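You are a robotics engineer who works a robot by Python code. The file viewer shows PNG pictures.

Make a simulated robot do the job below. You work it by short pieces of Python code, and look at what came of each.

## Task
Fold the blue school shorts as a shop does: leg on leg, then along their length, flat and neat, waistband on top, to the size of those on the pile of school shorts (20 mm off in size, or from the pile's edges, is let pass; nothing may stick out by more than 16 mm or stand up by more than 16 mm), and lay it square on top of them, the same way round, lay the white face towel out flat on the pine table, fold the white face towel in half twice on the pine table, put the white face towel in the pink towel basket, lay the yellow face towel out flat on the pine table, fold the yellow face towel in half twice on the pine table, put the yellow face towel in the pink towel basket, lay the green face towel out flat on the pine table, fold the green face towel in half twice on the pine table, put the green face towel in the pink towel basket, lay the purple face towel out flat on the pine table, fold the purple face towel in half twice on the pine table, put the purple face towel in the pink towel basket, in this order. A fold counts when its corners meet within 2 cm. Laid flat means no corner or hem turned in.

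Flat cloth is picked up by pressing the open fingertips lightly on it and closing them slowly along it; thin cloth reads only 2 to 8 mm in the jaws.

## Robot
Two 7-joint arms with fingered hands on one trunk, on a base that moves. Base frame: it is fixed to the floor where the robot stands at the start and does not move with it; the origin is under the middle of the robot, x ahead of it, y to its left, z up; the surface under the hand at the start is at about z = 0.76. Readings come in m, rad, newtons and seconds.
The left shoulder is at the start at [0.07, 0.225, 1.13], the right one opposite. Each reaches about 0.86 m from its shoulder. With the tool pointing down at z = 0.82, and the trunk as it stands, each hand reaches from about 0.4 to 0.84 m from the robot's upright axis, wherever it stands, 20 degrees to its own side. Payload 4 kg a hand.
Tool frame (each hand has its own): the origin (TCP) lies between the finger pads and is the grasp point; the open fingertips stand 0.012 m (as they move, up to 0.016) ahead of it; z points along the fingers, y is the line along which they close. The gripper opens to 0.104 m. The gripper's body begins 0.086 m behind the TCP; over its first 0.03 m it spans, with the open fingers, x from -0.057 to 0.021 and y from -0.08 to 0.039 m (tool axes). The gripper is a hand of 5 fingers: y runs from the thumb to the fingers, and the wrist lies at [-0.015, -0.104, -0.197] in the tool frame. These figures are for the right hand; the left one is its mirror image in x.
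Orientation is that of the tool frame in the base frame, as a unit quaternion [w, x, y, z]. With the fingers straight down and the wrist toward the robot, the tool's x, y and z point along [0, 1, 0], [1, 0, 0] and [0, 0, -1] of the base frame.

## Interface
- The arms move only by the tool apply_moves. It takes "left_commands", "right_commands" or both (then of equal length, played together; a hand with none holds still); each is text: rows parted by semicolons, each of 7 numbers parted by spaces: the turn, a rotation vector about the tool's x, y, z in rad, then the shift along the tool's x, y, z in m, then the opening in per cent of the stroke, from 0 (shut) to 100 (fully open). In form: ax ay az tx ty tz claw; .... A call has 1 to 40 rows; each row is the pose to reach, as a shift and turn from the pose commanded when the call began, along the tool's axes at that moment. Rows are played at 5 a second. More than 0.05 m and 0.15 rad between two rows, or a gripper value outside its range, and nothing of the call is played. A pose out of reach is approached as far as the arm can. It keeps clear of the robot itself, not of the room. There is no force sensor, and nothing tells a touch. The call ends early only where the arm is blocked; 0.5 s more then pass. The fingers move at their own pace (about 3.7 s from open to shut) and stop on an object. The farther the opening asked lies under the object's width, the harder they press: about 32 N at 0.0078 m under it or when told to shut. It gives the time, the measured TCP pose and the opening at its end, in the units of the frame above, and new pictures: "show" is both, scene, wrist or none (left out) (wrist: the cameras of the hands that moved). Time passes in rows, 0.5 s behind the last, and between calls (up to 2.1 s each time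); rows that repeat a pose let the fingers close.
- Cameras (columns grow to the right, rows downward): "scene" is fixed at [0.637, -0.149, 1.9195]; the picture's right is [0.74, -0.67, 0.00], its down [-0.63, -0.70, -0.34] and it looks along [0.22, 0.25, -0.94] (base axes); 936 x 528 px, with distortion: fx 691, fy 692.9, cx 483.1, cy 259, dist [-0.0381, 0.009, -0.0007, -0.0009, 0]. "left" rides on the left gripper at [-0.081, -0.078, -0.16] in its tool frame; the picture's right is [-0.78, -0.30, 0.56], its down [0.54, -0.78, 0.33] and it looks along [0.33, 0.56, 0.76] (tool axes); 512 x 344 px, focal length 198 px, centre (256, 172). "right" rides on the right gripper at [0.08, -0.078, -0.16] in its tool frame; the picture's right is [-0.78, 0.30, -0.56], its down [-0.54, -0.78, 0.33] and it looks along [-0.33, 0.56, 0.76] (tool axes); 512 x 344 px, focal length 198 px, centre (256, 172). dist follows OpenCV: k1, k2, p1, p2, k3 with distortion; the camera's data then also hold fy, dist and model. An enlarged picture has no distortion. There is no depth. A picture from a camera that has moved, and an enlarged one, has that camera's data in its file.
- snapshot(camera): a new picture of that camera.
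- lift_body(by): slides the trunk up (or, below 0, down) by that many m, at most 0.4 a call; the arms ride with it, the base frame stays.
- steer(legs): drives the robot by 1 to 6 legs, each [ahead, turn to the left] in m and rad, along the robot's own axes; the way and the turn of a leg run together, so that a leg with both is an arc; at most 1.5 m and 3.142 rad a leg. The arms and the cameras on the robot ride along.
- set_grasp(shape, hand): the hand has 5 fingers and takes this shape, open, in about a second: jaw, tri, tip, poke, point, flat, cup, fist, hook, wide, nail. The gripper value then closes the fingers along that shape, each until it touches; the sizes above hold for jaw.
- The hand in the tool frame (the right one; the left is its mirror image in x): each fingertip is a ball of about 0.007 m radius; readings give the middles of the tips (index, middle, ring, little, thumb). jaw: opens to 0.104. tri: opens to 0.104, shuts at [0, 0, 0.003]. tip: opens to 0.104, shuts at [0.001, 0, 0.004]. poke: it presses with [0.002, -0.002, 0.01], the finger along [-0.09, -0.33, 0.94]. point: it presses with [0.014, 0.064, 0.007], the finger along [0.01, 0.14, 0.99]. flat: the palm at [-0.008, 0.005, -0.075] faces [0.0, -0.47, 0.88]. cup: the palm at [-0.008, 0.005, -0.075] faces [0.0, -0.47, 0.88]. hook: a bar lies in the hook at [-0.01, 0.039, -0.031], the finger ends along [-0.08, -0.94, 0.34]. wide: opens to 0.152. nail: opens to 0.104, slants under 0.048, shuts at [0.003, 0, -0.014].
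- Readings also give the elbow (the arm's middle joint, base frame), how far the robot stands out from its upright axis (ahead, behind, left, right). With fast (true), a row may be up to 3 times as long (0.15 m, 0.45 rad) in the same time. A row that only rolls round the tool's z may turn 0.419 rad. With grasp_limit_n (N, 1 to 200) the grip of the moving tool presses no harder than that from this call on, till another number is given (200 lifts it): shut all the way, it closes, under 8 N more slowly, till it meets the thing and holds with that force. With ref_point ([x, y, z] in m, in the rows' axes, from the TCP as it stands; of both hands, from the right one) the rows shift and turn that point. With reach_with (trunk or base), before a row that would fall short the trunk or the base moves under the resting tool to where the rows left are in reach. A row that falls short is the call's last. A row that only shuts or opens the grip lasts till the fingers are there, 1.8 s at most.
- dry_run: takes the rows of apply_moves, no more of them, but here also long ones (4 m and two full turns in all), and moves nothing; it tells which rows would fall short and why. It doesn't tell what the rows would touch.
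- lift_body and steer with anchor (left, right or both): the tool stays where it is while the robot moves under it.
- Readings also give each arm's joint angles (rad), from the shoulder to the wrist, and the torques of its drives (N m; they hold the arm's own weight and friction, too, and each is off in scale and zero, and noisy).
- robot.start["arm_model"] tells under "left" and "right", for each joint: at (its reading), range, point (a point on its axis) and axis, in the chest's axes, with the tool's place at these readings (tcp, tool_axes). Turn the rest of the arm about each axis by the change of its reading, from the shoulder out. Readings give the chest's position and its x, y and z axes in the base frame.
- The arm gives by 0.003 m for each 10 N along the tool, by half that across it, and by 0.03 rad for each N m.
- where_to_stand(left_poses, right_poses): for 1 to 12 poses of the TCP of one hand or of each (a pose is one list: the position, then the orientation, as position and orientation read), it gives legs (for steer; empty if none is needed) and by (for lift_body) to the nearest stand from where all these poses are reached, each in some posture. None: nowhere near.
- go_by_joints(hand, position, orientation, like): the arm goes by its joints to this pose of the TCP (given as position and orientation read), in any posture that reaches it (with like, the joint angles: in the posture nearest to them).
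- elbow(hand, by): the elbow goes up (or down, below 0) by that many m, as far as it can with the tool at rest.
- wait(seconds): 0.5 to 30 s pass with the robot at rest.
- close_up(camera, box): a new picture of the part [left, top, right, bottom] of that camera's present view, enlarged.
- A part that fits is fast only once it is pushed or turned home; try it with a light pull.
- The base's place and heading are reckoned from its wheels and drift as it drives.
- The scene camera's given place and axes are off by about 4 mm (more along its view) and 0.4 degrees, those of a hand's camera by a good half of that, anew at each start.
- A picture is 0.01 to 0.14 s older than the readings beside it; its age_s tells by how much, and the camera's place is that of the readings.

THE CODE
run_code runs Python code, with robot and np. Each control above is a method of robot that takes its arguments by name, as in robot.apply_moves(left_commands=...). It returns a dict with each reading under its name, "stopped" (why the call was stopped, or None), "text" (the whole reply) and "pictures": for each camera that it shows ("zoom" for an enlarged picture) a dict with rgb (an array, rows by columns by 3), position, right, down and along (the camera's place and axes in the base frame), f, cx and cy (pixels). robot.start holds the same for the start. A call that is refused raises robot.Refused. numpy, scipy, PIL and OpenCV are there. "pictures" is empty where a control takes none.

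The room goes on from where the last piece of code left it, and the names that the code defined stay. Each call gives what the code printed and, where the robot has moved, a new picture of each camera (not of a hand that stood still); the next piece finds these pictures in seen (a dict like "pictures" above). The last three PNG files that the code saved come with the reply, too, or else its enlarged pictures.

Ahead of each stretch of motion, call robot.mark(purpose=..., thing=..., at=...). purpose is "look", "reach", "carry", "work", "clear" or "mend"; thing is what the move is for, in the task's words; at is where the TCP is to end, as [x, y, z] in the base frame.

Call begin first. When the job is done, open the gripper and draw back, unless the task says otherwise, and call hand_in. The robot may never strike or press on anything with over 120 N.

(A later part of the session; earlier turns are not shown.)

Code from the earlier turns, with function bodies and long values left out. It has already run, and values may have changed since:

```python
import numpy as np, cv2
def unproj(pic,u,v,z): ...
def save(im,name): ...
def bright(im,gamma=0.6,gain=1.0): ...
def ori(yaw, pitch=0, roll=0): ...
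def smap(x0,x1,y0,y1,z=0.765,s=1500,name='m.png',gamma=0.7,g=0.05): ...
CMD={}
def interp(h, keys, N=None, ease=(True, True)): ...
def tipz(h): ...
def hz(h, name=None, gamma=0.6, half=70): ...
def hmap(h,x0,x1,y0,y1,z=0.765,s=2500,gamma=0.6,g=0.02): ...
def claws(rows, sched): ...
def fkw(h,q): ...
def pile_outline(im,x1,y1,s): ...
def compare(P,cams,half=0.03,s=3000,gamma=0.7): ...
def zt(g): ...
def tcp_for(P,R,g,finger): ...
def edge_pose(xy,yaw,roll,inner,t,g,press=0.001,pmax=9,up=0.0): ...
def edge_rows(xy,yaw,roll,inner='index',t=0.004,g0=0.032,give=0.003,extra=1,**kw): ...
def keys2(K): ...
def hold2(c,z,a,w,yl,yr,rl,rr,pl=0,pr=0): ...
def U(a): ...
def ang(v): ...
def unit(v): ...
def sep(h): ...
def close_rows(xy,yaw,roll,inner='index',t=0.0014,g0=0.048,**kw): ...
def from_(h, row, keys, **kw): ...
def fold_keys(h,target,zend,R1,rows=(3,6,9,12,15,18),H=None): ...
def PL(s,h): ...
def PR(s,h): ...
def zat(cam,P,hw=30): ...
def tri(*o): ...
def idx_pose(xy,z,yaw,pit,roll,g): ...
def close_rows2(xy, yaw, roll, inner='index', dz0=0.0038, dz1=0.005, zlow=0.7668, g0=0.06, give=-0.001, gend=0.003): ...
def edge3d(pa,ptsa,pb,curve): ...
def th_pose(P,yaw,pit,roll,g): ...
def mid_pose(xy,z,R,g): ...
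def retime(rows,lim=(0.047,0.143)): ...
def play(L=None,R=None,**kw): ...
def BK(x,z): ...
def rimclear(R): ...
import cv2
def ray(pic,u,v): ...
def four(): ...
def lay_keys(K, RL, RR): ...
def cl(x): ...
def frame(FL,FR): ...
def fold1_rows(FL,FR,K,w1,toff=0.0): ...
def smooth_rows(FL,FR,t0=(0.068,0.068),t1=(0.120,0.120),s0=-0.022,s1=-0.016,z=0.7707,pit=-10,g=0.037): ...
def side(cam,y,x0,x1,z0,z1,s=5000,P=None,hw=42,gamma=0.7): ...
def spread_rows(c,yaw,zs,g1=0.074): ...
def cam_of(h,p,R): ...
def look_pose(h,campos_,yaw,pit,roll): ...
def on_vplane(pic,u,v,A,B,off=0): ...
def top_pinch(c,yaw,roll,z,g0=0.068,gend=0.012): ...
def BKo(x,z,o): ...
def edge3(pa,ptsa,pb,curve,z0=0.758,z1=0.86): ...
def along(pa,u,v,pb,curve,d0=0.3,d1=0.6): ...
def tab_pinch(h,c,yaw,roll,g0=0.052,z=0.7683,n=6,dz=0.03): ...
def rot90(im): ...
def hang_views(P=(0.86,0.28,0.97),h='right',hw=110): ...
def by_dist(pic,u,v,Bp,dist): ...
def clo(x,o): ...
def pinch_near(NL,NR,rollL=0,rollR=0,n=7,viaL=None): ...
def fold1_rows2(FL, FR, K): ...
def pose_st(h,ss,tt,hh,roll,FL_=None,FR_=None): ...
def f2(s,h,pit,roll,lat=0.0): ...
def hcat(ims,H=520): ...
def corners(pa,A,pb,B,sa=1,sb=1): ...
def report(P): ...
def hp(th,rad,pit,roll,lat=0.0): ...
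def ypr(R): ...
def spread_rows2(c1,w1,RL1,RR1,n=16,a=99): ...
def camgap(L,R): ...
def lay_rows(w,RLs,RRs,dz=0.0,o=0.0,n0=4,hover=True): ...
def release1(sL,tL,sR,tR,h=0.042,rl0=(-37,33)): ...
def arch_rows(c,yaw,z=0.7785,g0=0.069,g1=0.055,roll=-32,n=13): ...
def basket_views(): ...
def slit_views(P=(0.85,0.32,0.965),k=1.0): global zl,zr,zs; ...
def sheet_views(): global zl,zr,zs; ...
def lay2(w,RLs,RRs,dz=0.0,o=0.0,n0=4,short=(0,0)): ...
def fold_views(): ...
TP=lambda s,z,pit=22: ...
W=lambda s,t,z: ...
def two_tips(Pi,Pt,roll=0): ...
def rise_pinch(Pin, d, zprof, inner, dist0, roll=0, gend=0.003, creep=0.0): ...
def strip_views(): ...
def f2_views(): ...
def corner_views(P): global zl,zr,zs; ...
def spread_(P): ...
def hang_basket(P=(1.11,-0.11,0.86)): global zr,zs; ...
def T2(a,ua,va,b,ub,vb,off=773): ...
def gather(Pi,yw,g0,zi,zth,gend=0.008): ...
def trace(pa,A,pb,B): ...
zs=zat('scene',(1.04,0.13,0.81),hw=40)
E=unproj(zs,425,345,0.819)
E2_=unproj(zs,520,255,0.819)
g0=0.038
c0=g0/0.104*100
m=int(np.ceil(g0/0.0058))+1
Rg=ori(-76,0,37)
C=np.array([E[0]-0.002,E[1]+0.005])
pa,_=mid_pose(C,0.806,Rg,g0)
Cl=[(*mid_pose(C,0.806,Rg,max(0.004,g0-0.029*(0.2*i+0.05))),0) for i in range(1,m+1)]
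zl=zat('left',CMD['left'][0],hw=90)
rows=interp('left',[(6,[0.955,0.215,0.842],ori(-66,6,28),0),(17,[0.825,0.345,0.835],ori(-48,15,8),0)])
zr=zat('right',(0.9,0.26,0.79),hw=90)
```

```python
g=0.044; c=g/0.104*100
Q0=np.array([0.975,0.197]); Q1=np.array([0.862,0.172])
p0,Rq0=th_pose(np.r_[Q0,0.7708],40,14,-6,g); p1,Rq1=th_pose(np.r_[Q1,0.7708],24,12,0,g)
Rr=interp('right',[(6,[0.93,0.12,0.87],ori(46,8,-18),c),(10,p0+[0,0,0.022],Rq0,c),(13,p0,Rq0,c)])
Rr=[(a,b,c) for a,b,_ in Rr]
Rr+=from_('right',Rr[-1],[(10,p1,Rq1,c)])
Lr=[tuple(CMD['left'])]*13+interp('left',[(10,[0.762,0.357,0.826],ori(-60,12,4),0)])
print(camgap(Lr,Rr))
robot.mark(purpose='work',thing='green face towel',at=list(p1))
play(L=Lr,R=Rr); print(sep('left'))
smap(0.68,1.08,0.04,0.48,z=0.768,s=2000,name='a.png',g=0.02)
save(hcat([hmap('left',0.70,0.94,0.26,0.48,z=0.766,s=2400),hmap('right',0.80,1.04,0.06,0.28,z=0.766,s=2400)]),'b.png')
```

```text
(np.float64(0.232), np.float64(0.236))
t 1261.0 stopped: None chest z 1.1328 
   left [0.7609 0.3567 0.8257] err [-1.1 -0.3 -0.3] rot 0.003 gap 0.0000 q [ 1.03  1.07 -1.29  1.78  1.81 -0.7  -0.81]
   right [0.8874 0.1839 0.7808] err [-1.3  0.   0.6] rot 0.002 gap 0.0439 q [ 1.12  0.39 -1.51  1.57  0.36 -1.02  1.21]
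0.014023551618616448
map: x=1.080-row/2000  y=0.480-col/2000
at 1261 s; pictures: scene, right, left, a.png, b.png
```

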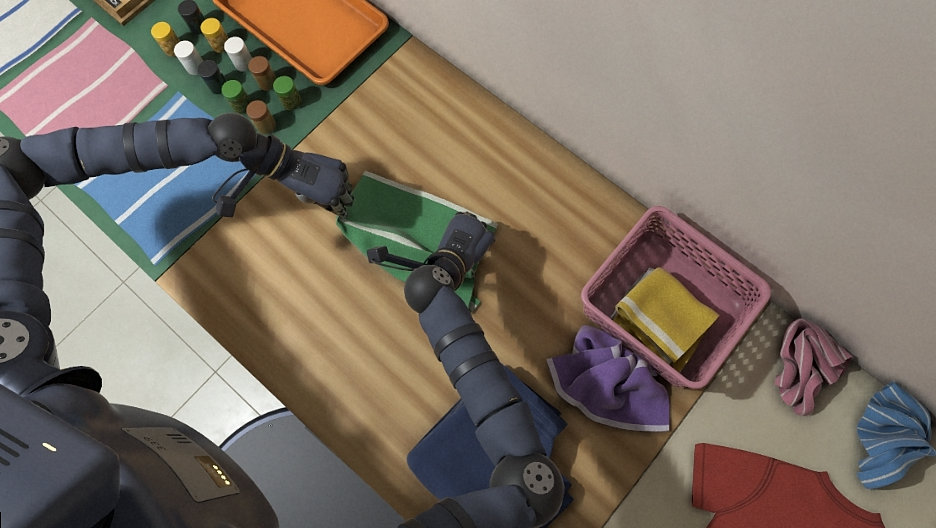

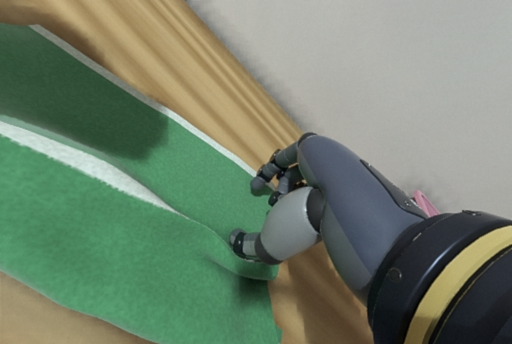

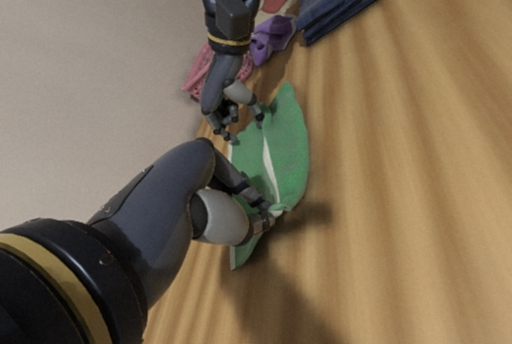

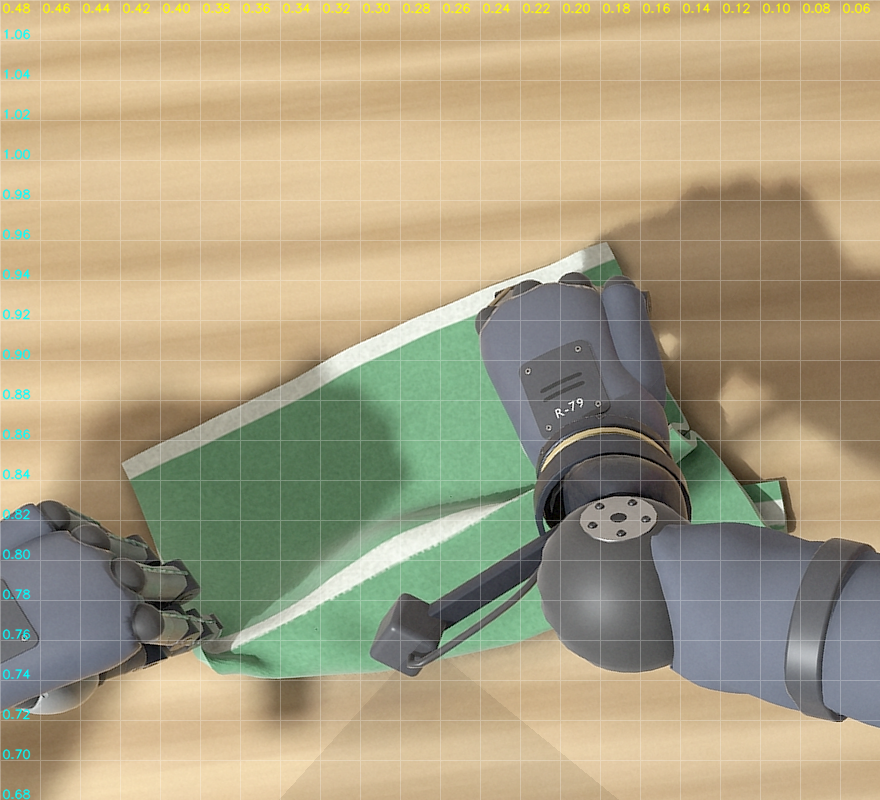

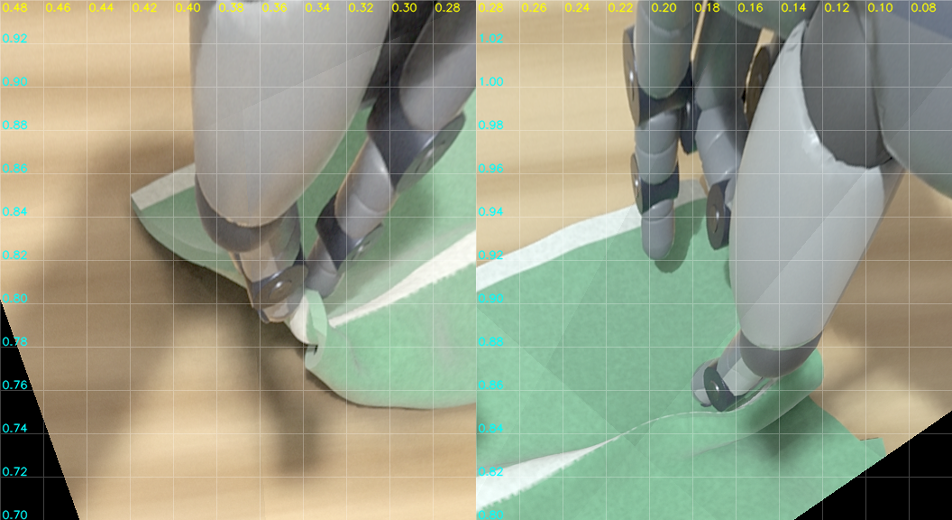

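```python
A_=np.array([0.848,0.419]); B_=np.array([0.958,0.177])
def far_targets(A_,B_,din=0.047,dh=0.021):
    t=unit(B_-A_); nn=U(ang(t)+90)
    return A_+din*t-dh*nn, B_-din*t-dh*nn, ang(t)
xl,xr,at_=far_targets(A_,B_); yl_,yr_=at_-10,107
pl,Rl=edge_pose(xl,yl_,4,'index',0.0014,0.048); pr,Rr_=edge_pose(xr,yr_,-10,'index',0.0014,0.048)
Lr=interp('left',[(3,[0.752,0.366,0.808],ori(-62,8,4),0),(6,[0.750,0.370,0.812],ori(-64,6,4),30),(9,[0.775,0.385,0.85],ori(-70,3,4),46),(14,pl+[0,0,0.045],Rl,46)])
Lr=claws(Lr,{0:0,3:46})
pq=CMD['right'][0]
Rr=interp('right',[(3,pq+[0.002,0,0.03],ori(30,10,-1),46),(14,pr+[0,0,0.045],Rr_,46)])
Rr=[(a,b,CMD['right'][2]) for a,b,_ in Rr[:3]]+[(a,b,48) for a,b,_ in Rr[3:]]
print(camgap(Lr,Rr))
robot.mark(purpose='reach',thing='green face towel',at=list(pl))
play(L=Lr,R=Rr)
smap(0.68,1.08,0.04,0.48,z=0.765,s=2000,name='a.png',g=0.02)
save(hcat([hmap('left',0.74,0.92,0.30,0.48,z=0.765,s=3000),hmap('right',0.84,1.02,0.10,0.28,z=0.765,s=3000)]),'b.png')
```

```text
(np.float64(0.237), np.float64(0.397))
t 1264.6 stopped: None chest z 1.1337 
   left [0.8396 0.3993 0.8146] err [-0.4  0.3 -1.3] rot 0.002 gap 0.0479 q [ 1.18  0.75 -1.29  1.22  1.88 -1.13 -1.21]
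   right [0.9273 0.1798 0.8162] err [-1.2 -0.1  0.4] rot 0.004 gap 0.0479 q [ 1.31  0.22 -1.42  0.82  1.9  -1.08 -1.36]
map: x=1.080-row/2000  y=0.480-col/2000
at 1265 s; pictures: scene, right, left, a.png, b.png
```

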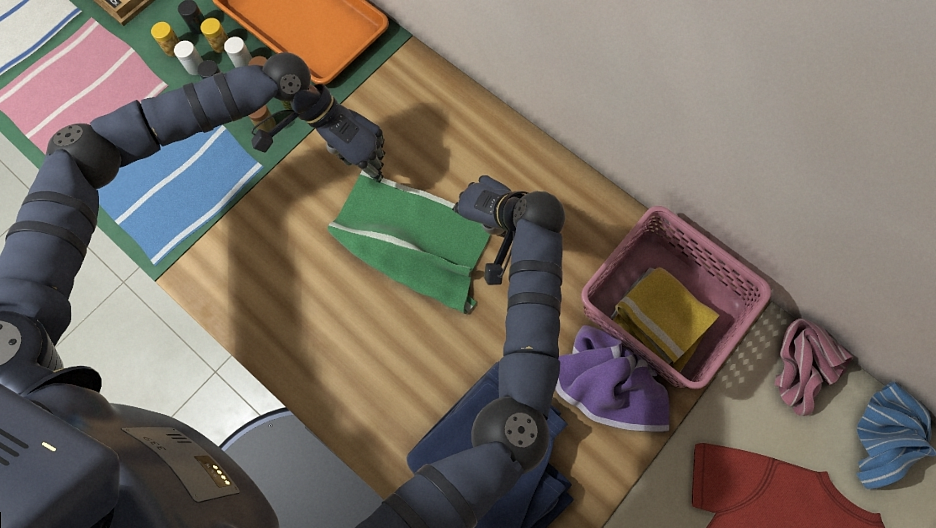

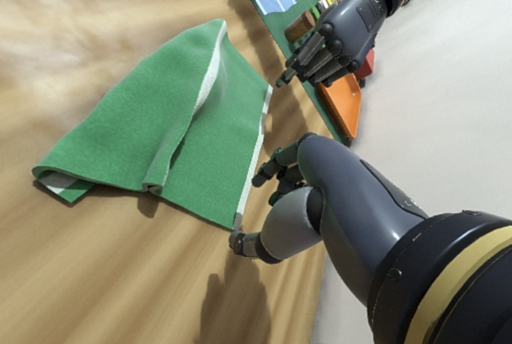

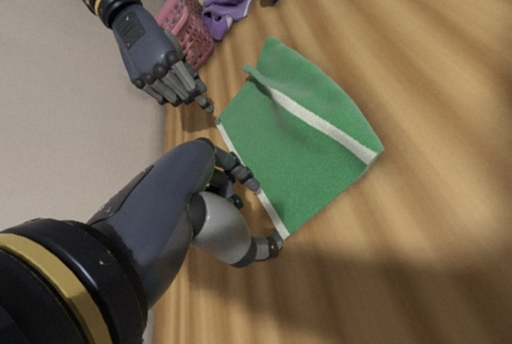

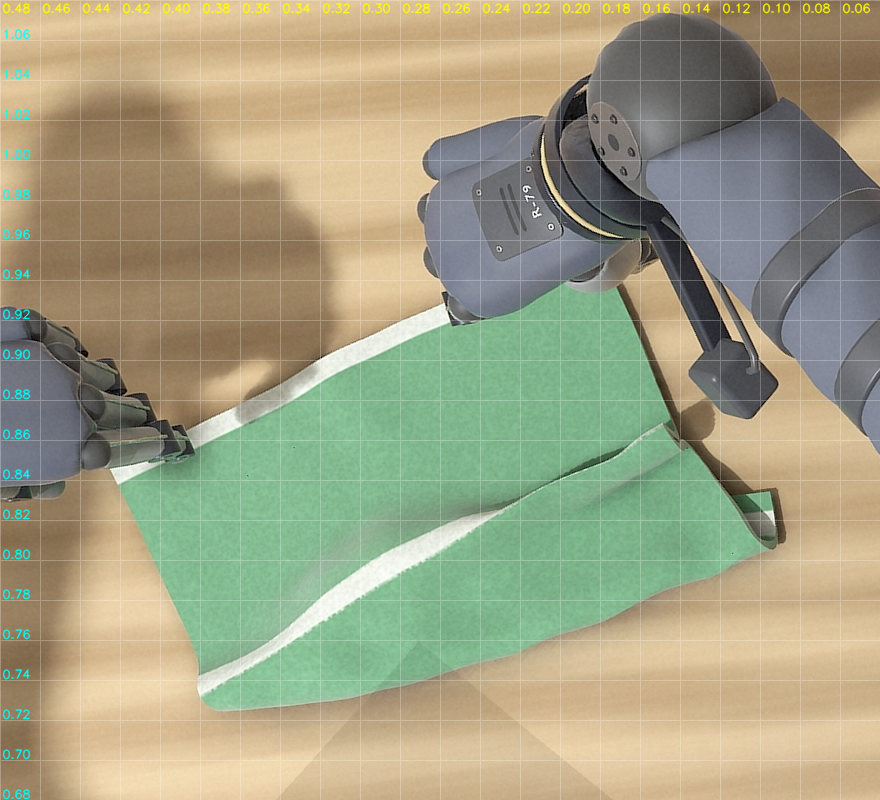

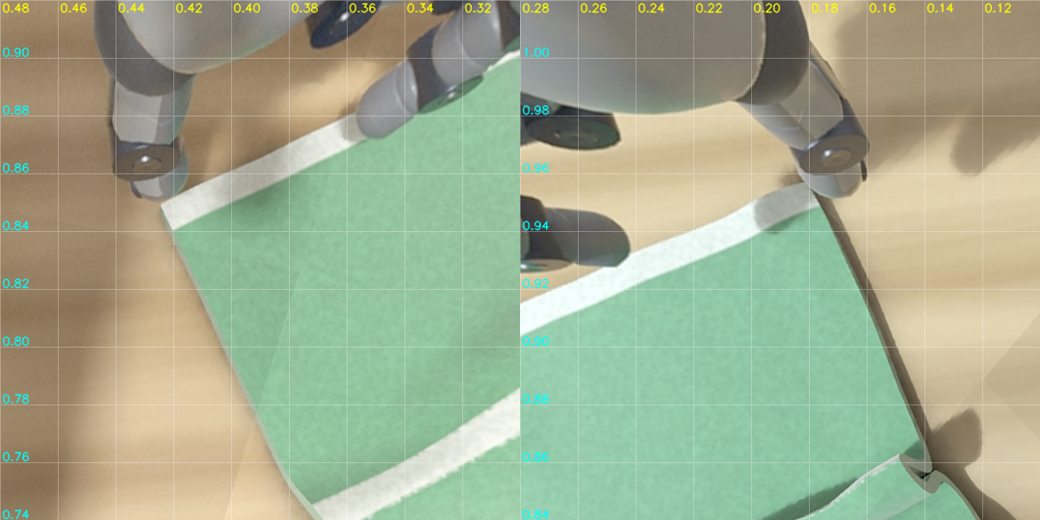

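```python
A_=np.array([0.849,0.424]); B_=np.array([0.958,0.180])
xl,xr,at_=far_targets(A_,B_); out={}
for h,xy,yaw,roll in (('left',xl,yl_,4),('right',xr,yr_,-10)):
    p0,Rm=edge_pose(xy,yaw,roll,'index',0.0014,0.048)
    A=[(a,b,46) for a,b,_ in interp(h,[(2,p0+[0,0,0.016],Rm,46),(5,p0,Rm,46)])]; C=close_rows(xy,yaw,roll)
    out[h]=A+C+from_(h,C[-1],[(4,C[-1][0]+np.r_[-0.012*U(at_+90),0.032],None,0)])
robot.mark(purpose='reach',thing='green face towel',at=list(out['left'][5][0]))
play(L=out['left'],R=out['right'],grasp_limit_n=12); print(sep('left'),sep('right'))
save(hcat([hz('left',half=110),hz('right',half=110)]),'c.png')
```

```text
t 1268.9 stopped: None chest z 1.1327 
   left [0.8348 0.3761 0.805 ] err [-0.8  0.2 -0.2] rot 0.004 gap 0.0000 q [ 1.16  0.74 -1.3   1.28  1.86 -1.08 -1.16]
   right [0.9095 0.2011 0.8051] err [-1.   0.1 -0.1] rot 0.002 gap 0.0000 q [ 1.3   0.22 -1.47  0.88  1.92 -1.   -1.3 ]
0.0156438486313311 0.016233915116200405
at 1269 s; pictures: scene, right, left, c.png
```

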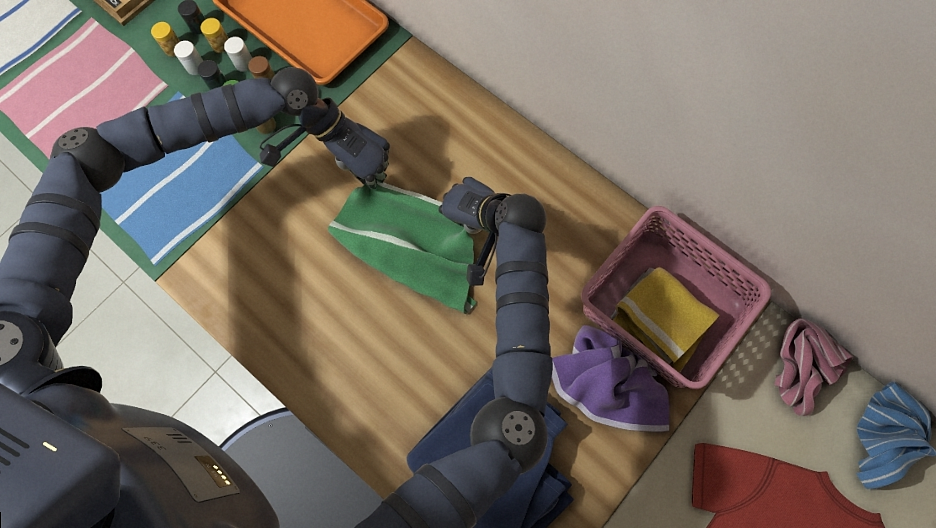

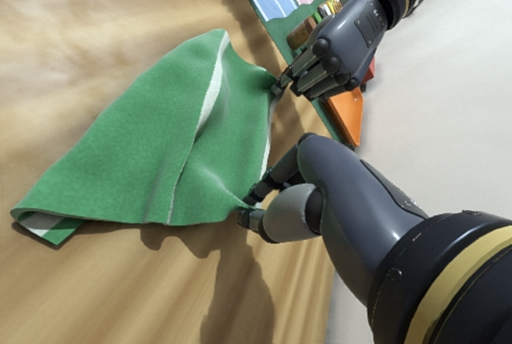

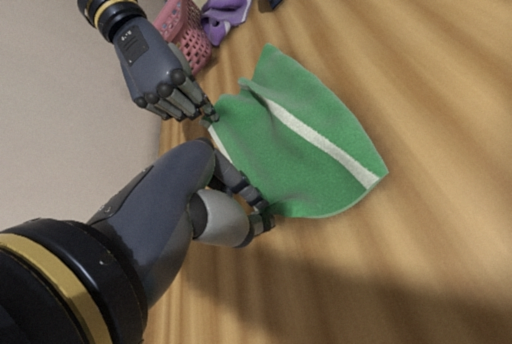

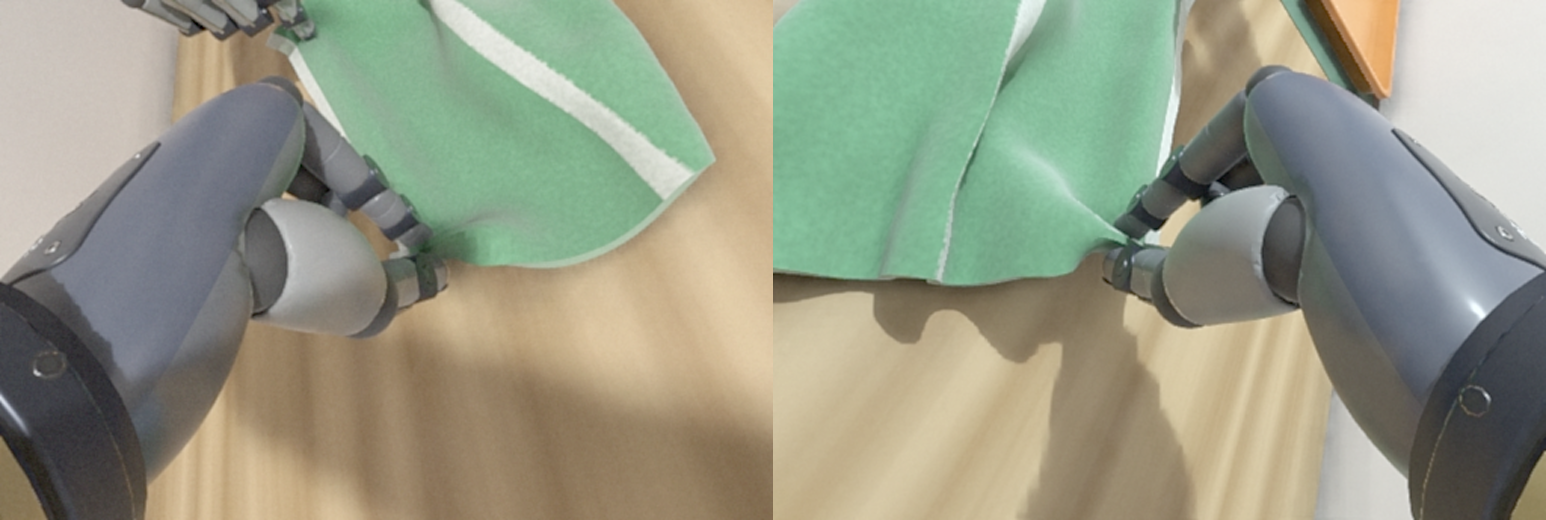

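```python
def pair(keys):
    # keys: (row, mid xy, z, a, w, (yawL rel, pitch, roll), (yawR rel, pitch, roll))
    L_=[(r,np.r_[np.array(m)+w/2*U(a),z],ori(a-180+ol[0],ol[1],ol[2]),0) for r,m,z,a,w,ol,orr in keys]
    R_=[(r,np.r_[np.array(m)-w/2*U(a),z],ori(a+orr[0],orr[1],orr[2]),0) for r,m,z,a,w,ol,orr in keys]
    return interp('left',L_),interp('right',R_)
keys=[(6,(0.835,0.277),0.895,110,0.192,(-4,2,4),(-8,2,-6)),(12,(0.745,0.247),0.995,104,0.194,(2,0,2),(-10,0,-2)),(20,(0.615,0.217),1.04,99,0.195,(8,0,-4),(-10,0,4))]
Lr,Rr=pair(keys); print(camgap(Lr,Rr)); 
robot.mark(purpose='work',thing='green face towel',at=list(Lr[-1][0]))
play(L=Lr,R=Rr); print(sep('left'),sep('right'))
zs=zat('scene',(0.6,0.22,0.9),hw=130); save(bright(zs['rgb'],0.6),'c.png')
```

```text
(np.float64(0.328), np.float64(0.328))
t 1273.7 stopped: None chest z 1.1333 
   left [0.5992 0.3128 1.0401] err [-0.5 -0.5  0.1] rot 0.003 gap 0.0000 q [ 1.52  1.19 -1.13  2.23  2.08 -1.3  -0.33]
   right [0.6289 0.1207 1.0399] err [-1.4 -0.  -0.1] rot 0.004 gap 0.0000 q [ 1.79  0.76 -1.44  2.21  1.87 -1.05  0.11]
0.0156438486313311 0.015673544589530474
at 1274 s; pictures: scene, right, left, c.png
```

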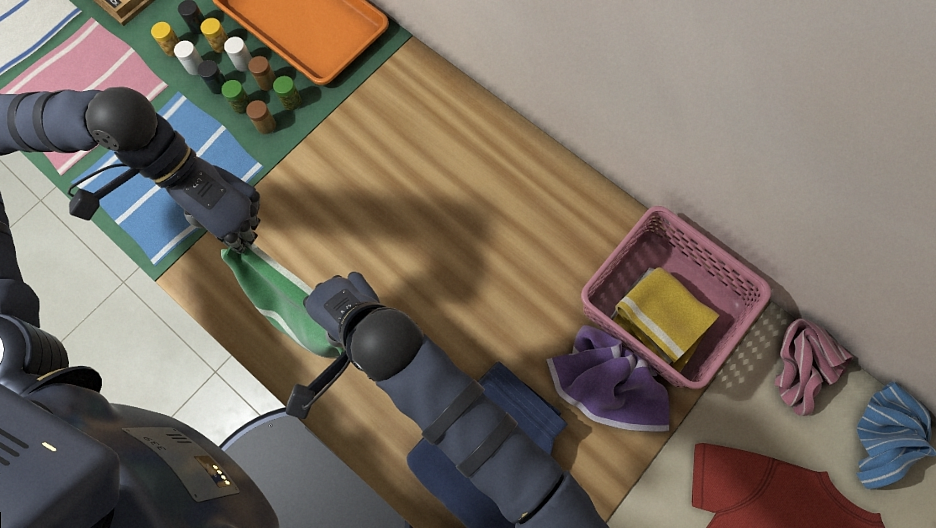

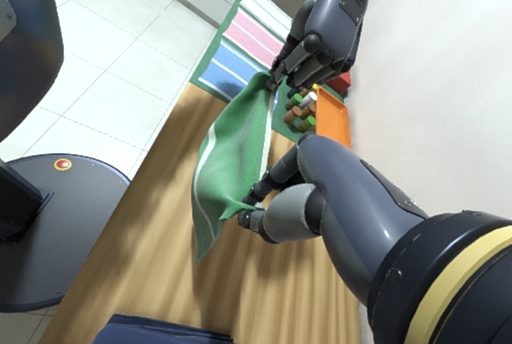

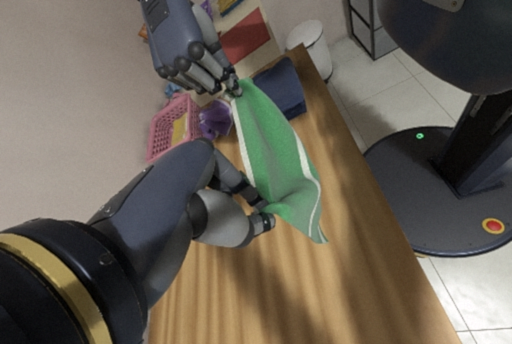

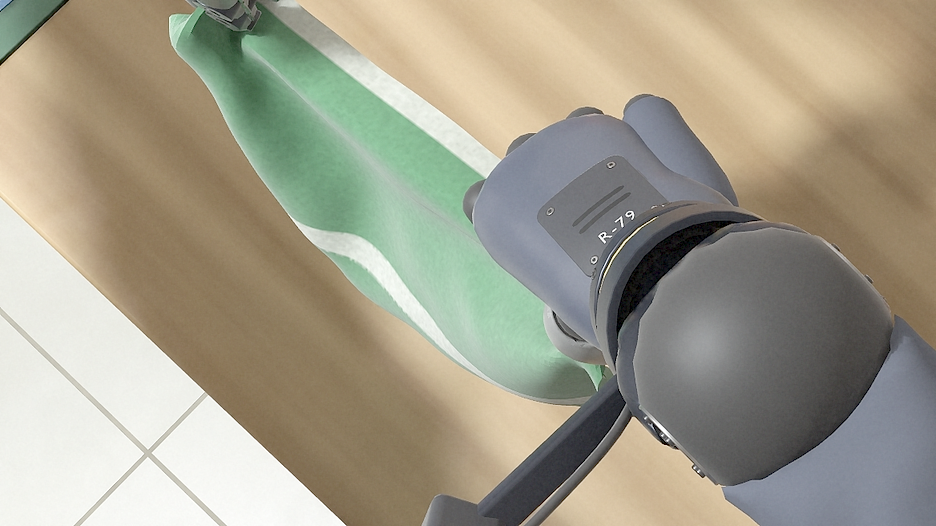

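```python
zl=zat('left',(0.57,0.33,0.83),hw=45); zr=zat('right',(0.61,0.10,0.83),hw=55); zs=zat('scene',(0.59,0.30,0.85),hw=70)
save(hcat([bright(zl['rgb'],0.6),bright(zr['rgb'],0.6)]),'a.png'); save(bright(zs['rgb'],0.6),'b.png')
print(zl['position'],zr['position'])
```

```text
[0.513  0.3672 1.2045] [0.5587 0.0435 1.2045]
at 1275 s; pictures: a.png, b.png
```

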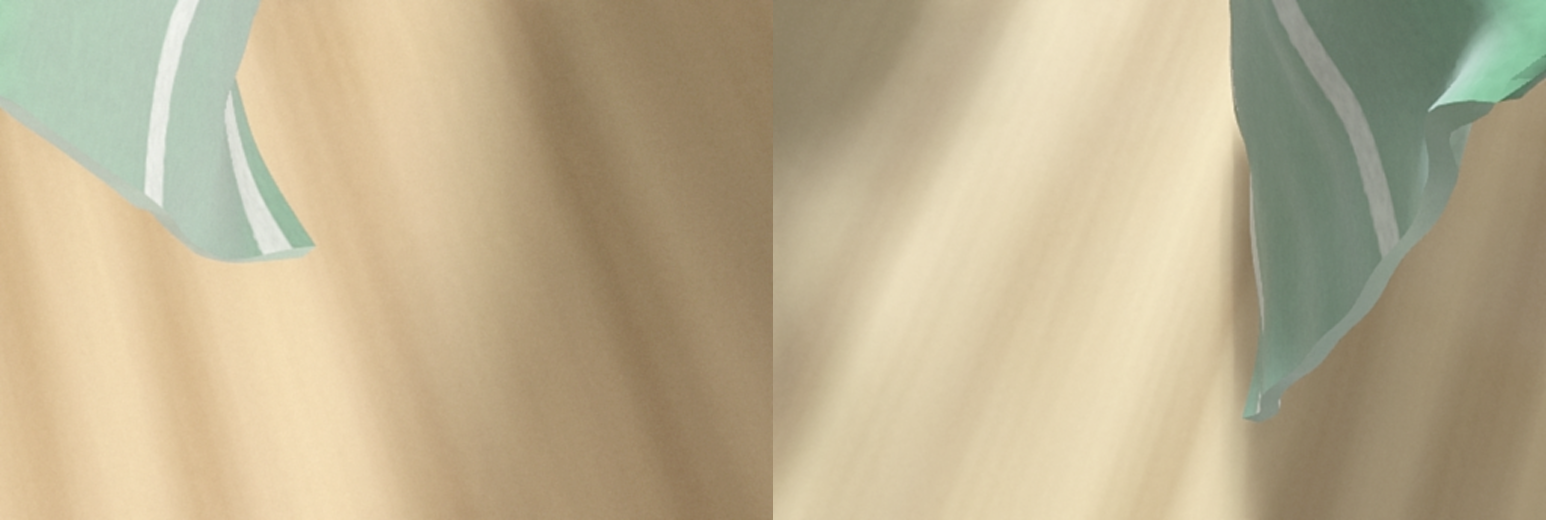

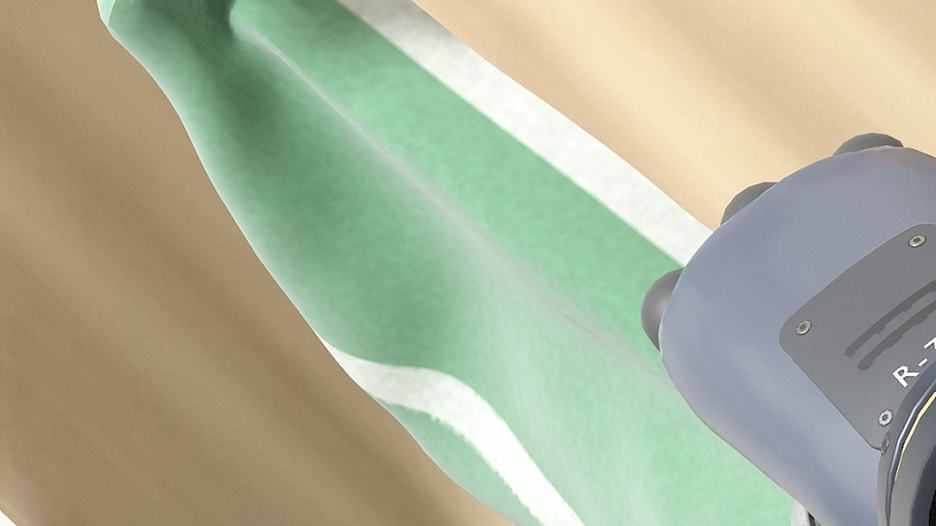

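```python
keys=[(3,cl(0.622),1.008,99,0.195,(8,0,-4),(-10,0,4)),(7,cl(0.660),0.976,99,0.195,(7,0,-3),(-9,0,3)),(11,cl(0.720),0.930,99,0.195,(5,0,-1),(-8,0,1)),(16,cl(0.795),0.862,99,0.195,(2,0,2),(-6,0,-2)),(22,cl(0.850),0.802,99,0.195,(0,0,4),(-4,0,-4))]
Lr,Rr=pair(keys)
robot.mark(purpose='work',thing='green face towel',at=list(Lr[-1][0]))
play(L=Lr,R=Rr); print(sep('left'),sep('right'))
smap(0.54,0.94,0.04,0.44,z=0.765,s=2000,name='a.png',g=0.02)
save(hcat([hz('left',half=110),hz('right',half=110)]),'c.png')
```

```text
t 1279.9 stopped: None chest z 1.1328 
   left [0.8344 0.35   0.8009] err [-0.3 -0.7 -1.1] rot 0.007 gap 0.0000 q [ 1.19  0.69 -1.35  1.25  1.88 -1.11 -1.22]
   right [0.8641 0.1589 0.8018] err [-1.2  0.8 -0.2] rot 0.004 gap 0.0000 q [ 1.31  0.43 -1.56  1.26  1.81 -0.88 -0.86]
0.0156438486313311 0.015673544589530474
map: x=0.940-row/2000  y=0.440-col/2000
at 1280 s; pictures: scene, right, left, a.png, c.png
```

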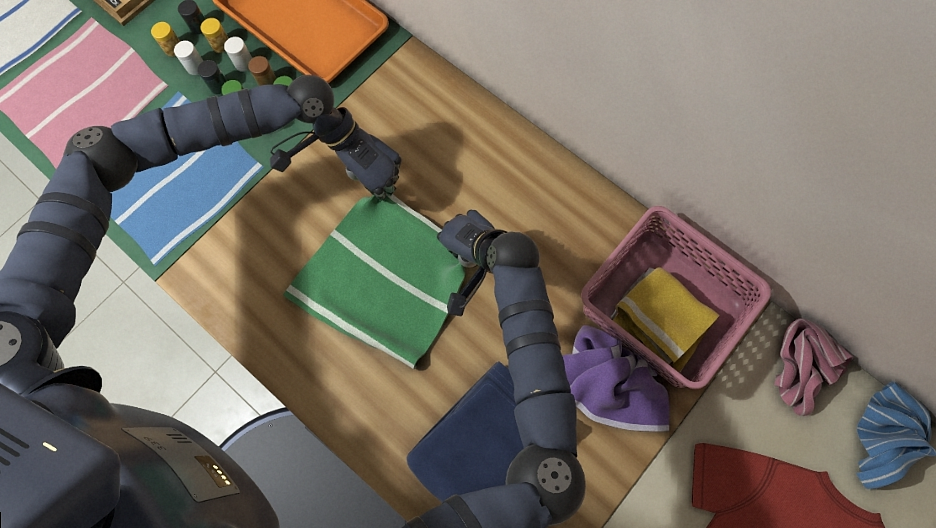

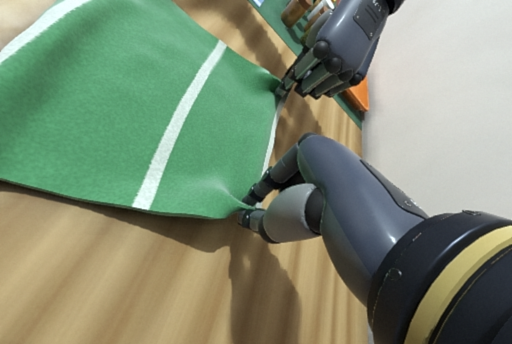

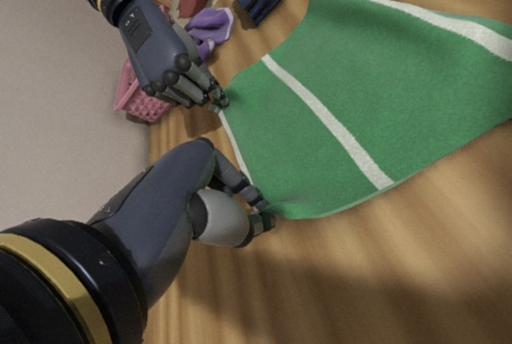

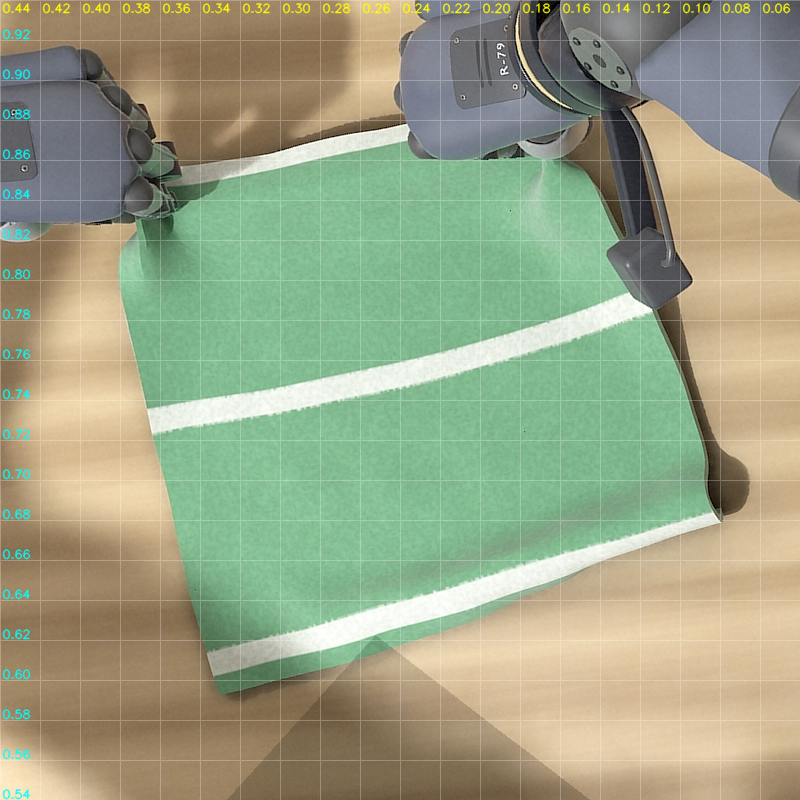

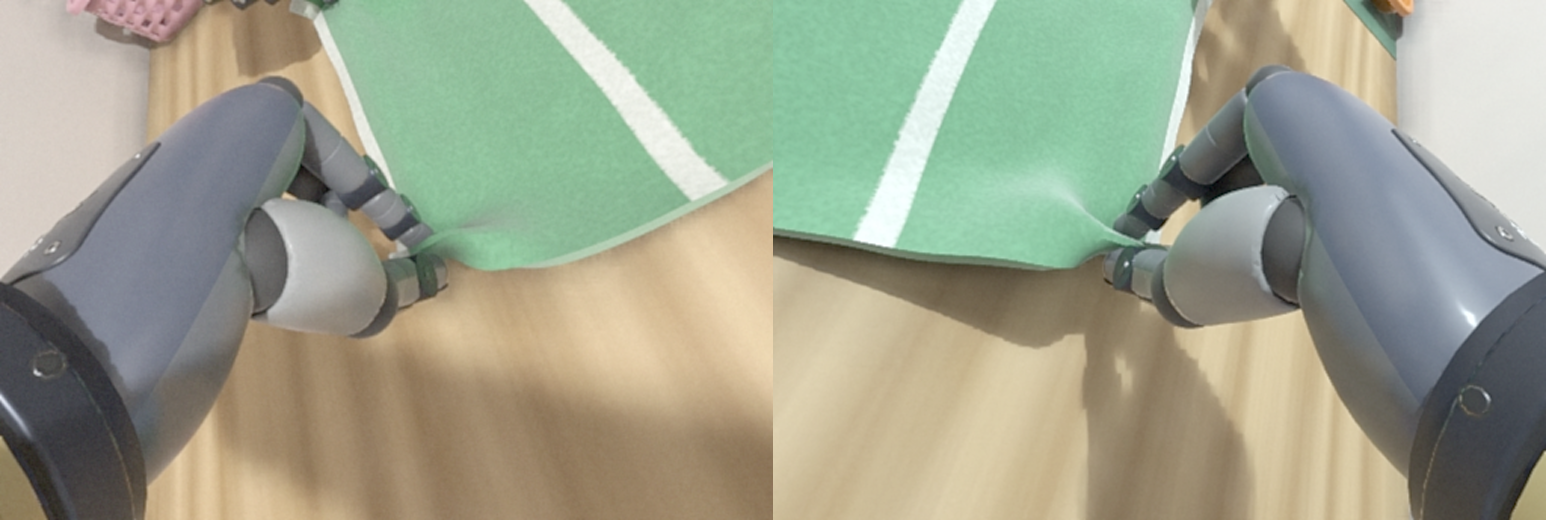

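```python
keys=[(6,(0.872,0.259),0.795,101,0.195,(0,0,4),(-4,0,-4))]
Lr,Rr=pair(keys)
play(L=Lr,R=Rr)
smap(0.56,0.94,0.04,0.44,z=0.765,s=2000,name='a.png',g=0.02)
zl=zat('left',(0.69,0.09,0.77),hw=35); zs=zat('scene',(0.69,0.10,0.77),hw=30)
save(hcat([bright(zl['rgb'],0.6),bright(zs['rgb'],0.6)]),'b.png')
```

```text
t 1281.3 stopped: None chest z 1.1328 
   left [0.8524 0.3545 0.7941] err [-1.  -0.2 -0.9] rot 0.003 gap 0.0000 q [ 1.19  0.64 -1.34  1.16  1.87 -1.1  -1.23]
   right [0.8894 0.1636 0.7947] err [-1.2  0.3 -0.3] rot 0.007 gap 0.0000 q [ 1.29  0.35 -1.52  1.08  1.86 -0.95 -1.02]
map: x=0.940-row/2000  y=0.440-col/2000
at 1281 s; pictures: scene, right, left, a.png, b.png
```

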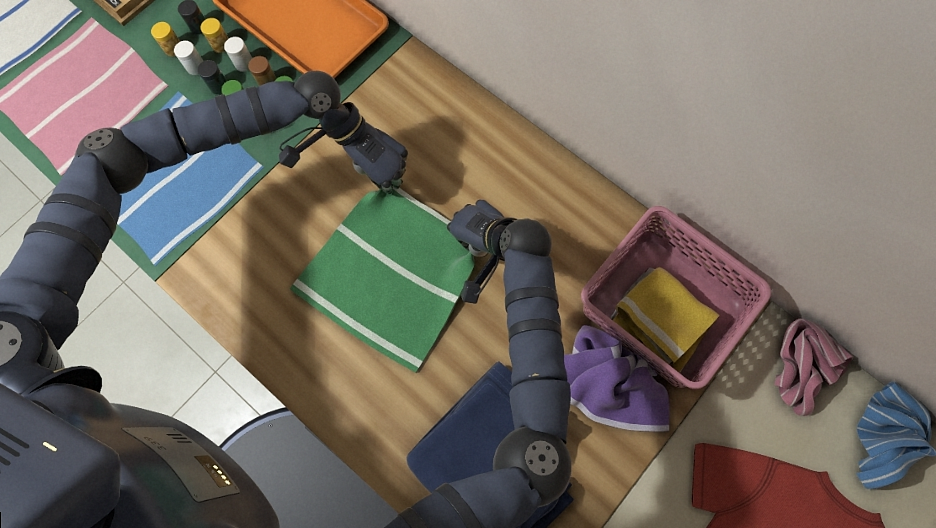

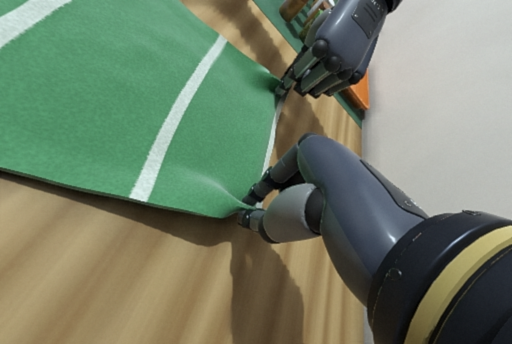

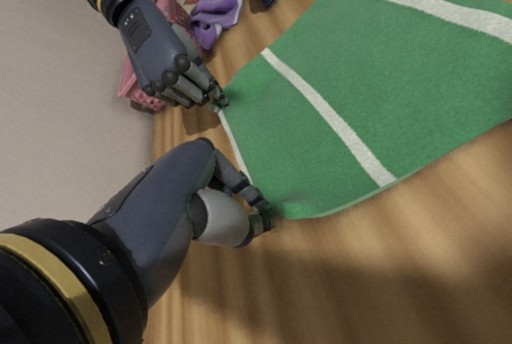

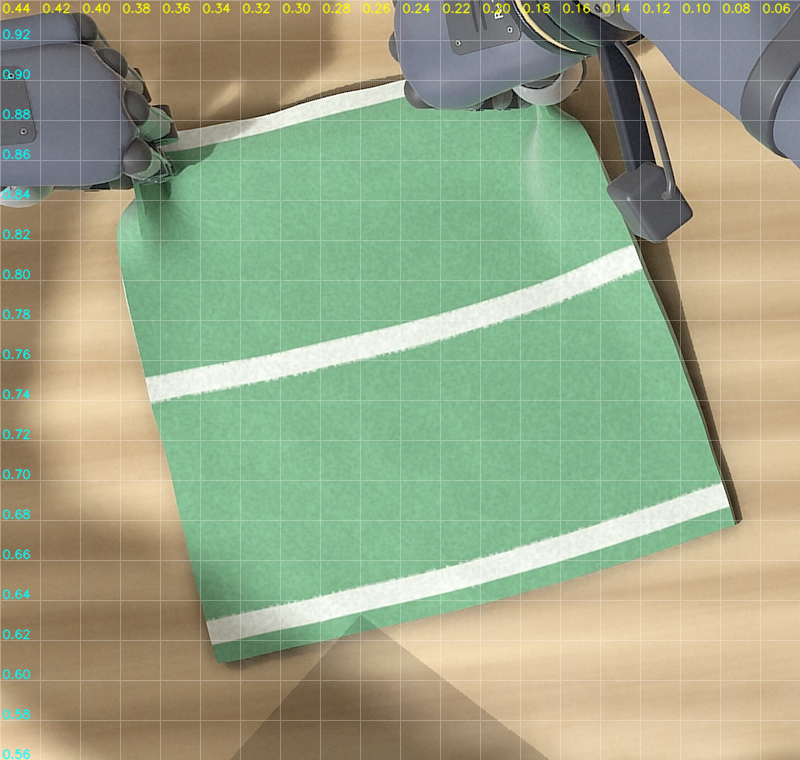

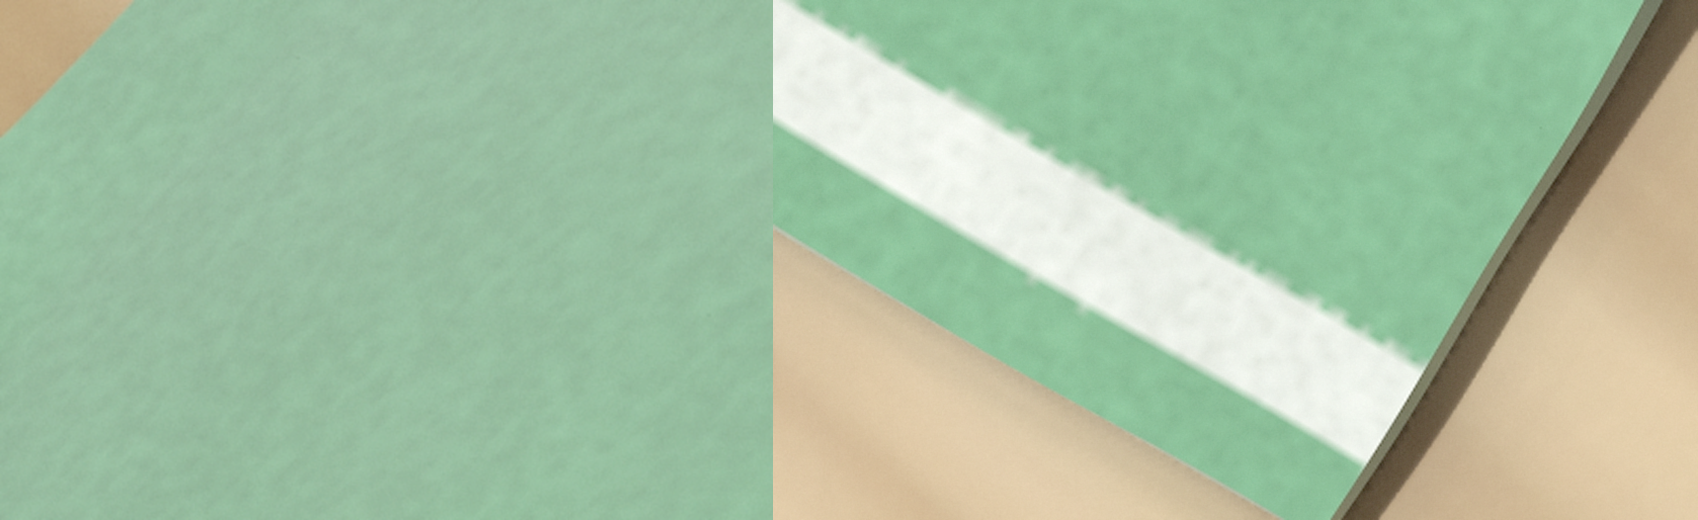

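```python
NL=np.array([0.609,0.332]); NR=np.array([0.678,0.072])
def rel_idx(h,dz=0.008,cs=(0,8,14,20,26,32,38,46)):
    p,Rm,_=CMD[h]; Pi=p+Rm@np.array([0,0.010,zt(0.003)]); out=[]
    for i,c in enumerate(cs):
        out.append((tcp_for(Pi+[0,0,dz*min(1,(i+1)/3)],Rm,max(0.003,c/100*0.104),'index'),Rm,c))
    return out
a=ang(NL-NR); t=U(a); s=U(a-90); out={}
for h,xy,yaw,roll in (('left',NL-0.047*t+0.021*s,a-180+14,-4),('right',NR+0.047*t+0.021*s,a-14,0)):
    A=rel_idx(h); p0,Rm=edge_pose(xy,yaw,roll,'index',0.0014,0.048)
    B=from_(h,A[-1],[(3,A[-1][0]+[-0.008,0,0.035],None,46),(13,p0+[0,0,0.075],Rm,46)])
    out[h]=A+B
robot.mark(purpose='clear',thing='green face towel',at=list(out['left'][-1][0]))
play(L=out['left'],R=out['right'])
smap(0.56,0.98,0.02,0.44,z=0.765,s=2000,name='a.png',g=0.02)
save(hcat([hmap('left',0.56,0.92,0.24,0.44,z=0.765,s=2000),hmap('right',0.62,0.98,0.02,0.22,z=0.765,s=2000)]),'b.png')
```

```text
t 1285.9 stopped: None chest z 1.133 
   left [0.6249 0.3201 0.8452] err [-0.9 -0.4 -0.7] rot 0.006 gap 0.0464 q [ 1.12  1.23 -1.4   2.23  1.55 -0.84 -0.31]
   right [0.6855 0.0904 0.8461] err [-1.2  0.1  0.2] rot 0.005 gap 0.0479 q [ 1.4   0.85 -1.68  2.12  1.47 -0.78 -0.2 ]
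map: x=0.980-row/2000  y=0.440-col/2000
at 1286 s; pictures: scene, right, left, a.png, b.png
```

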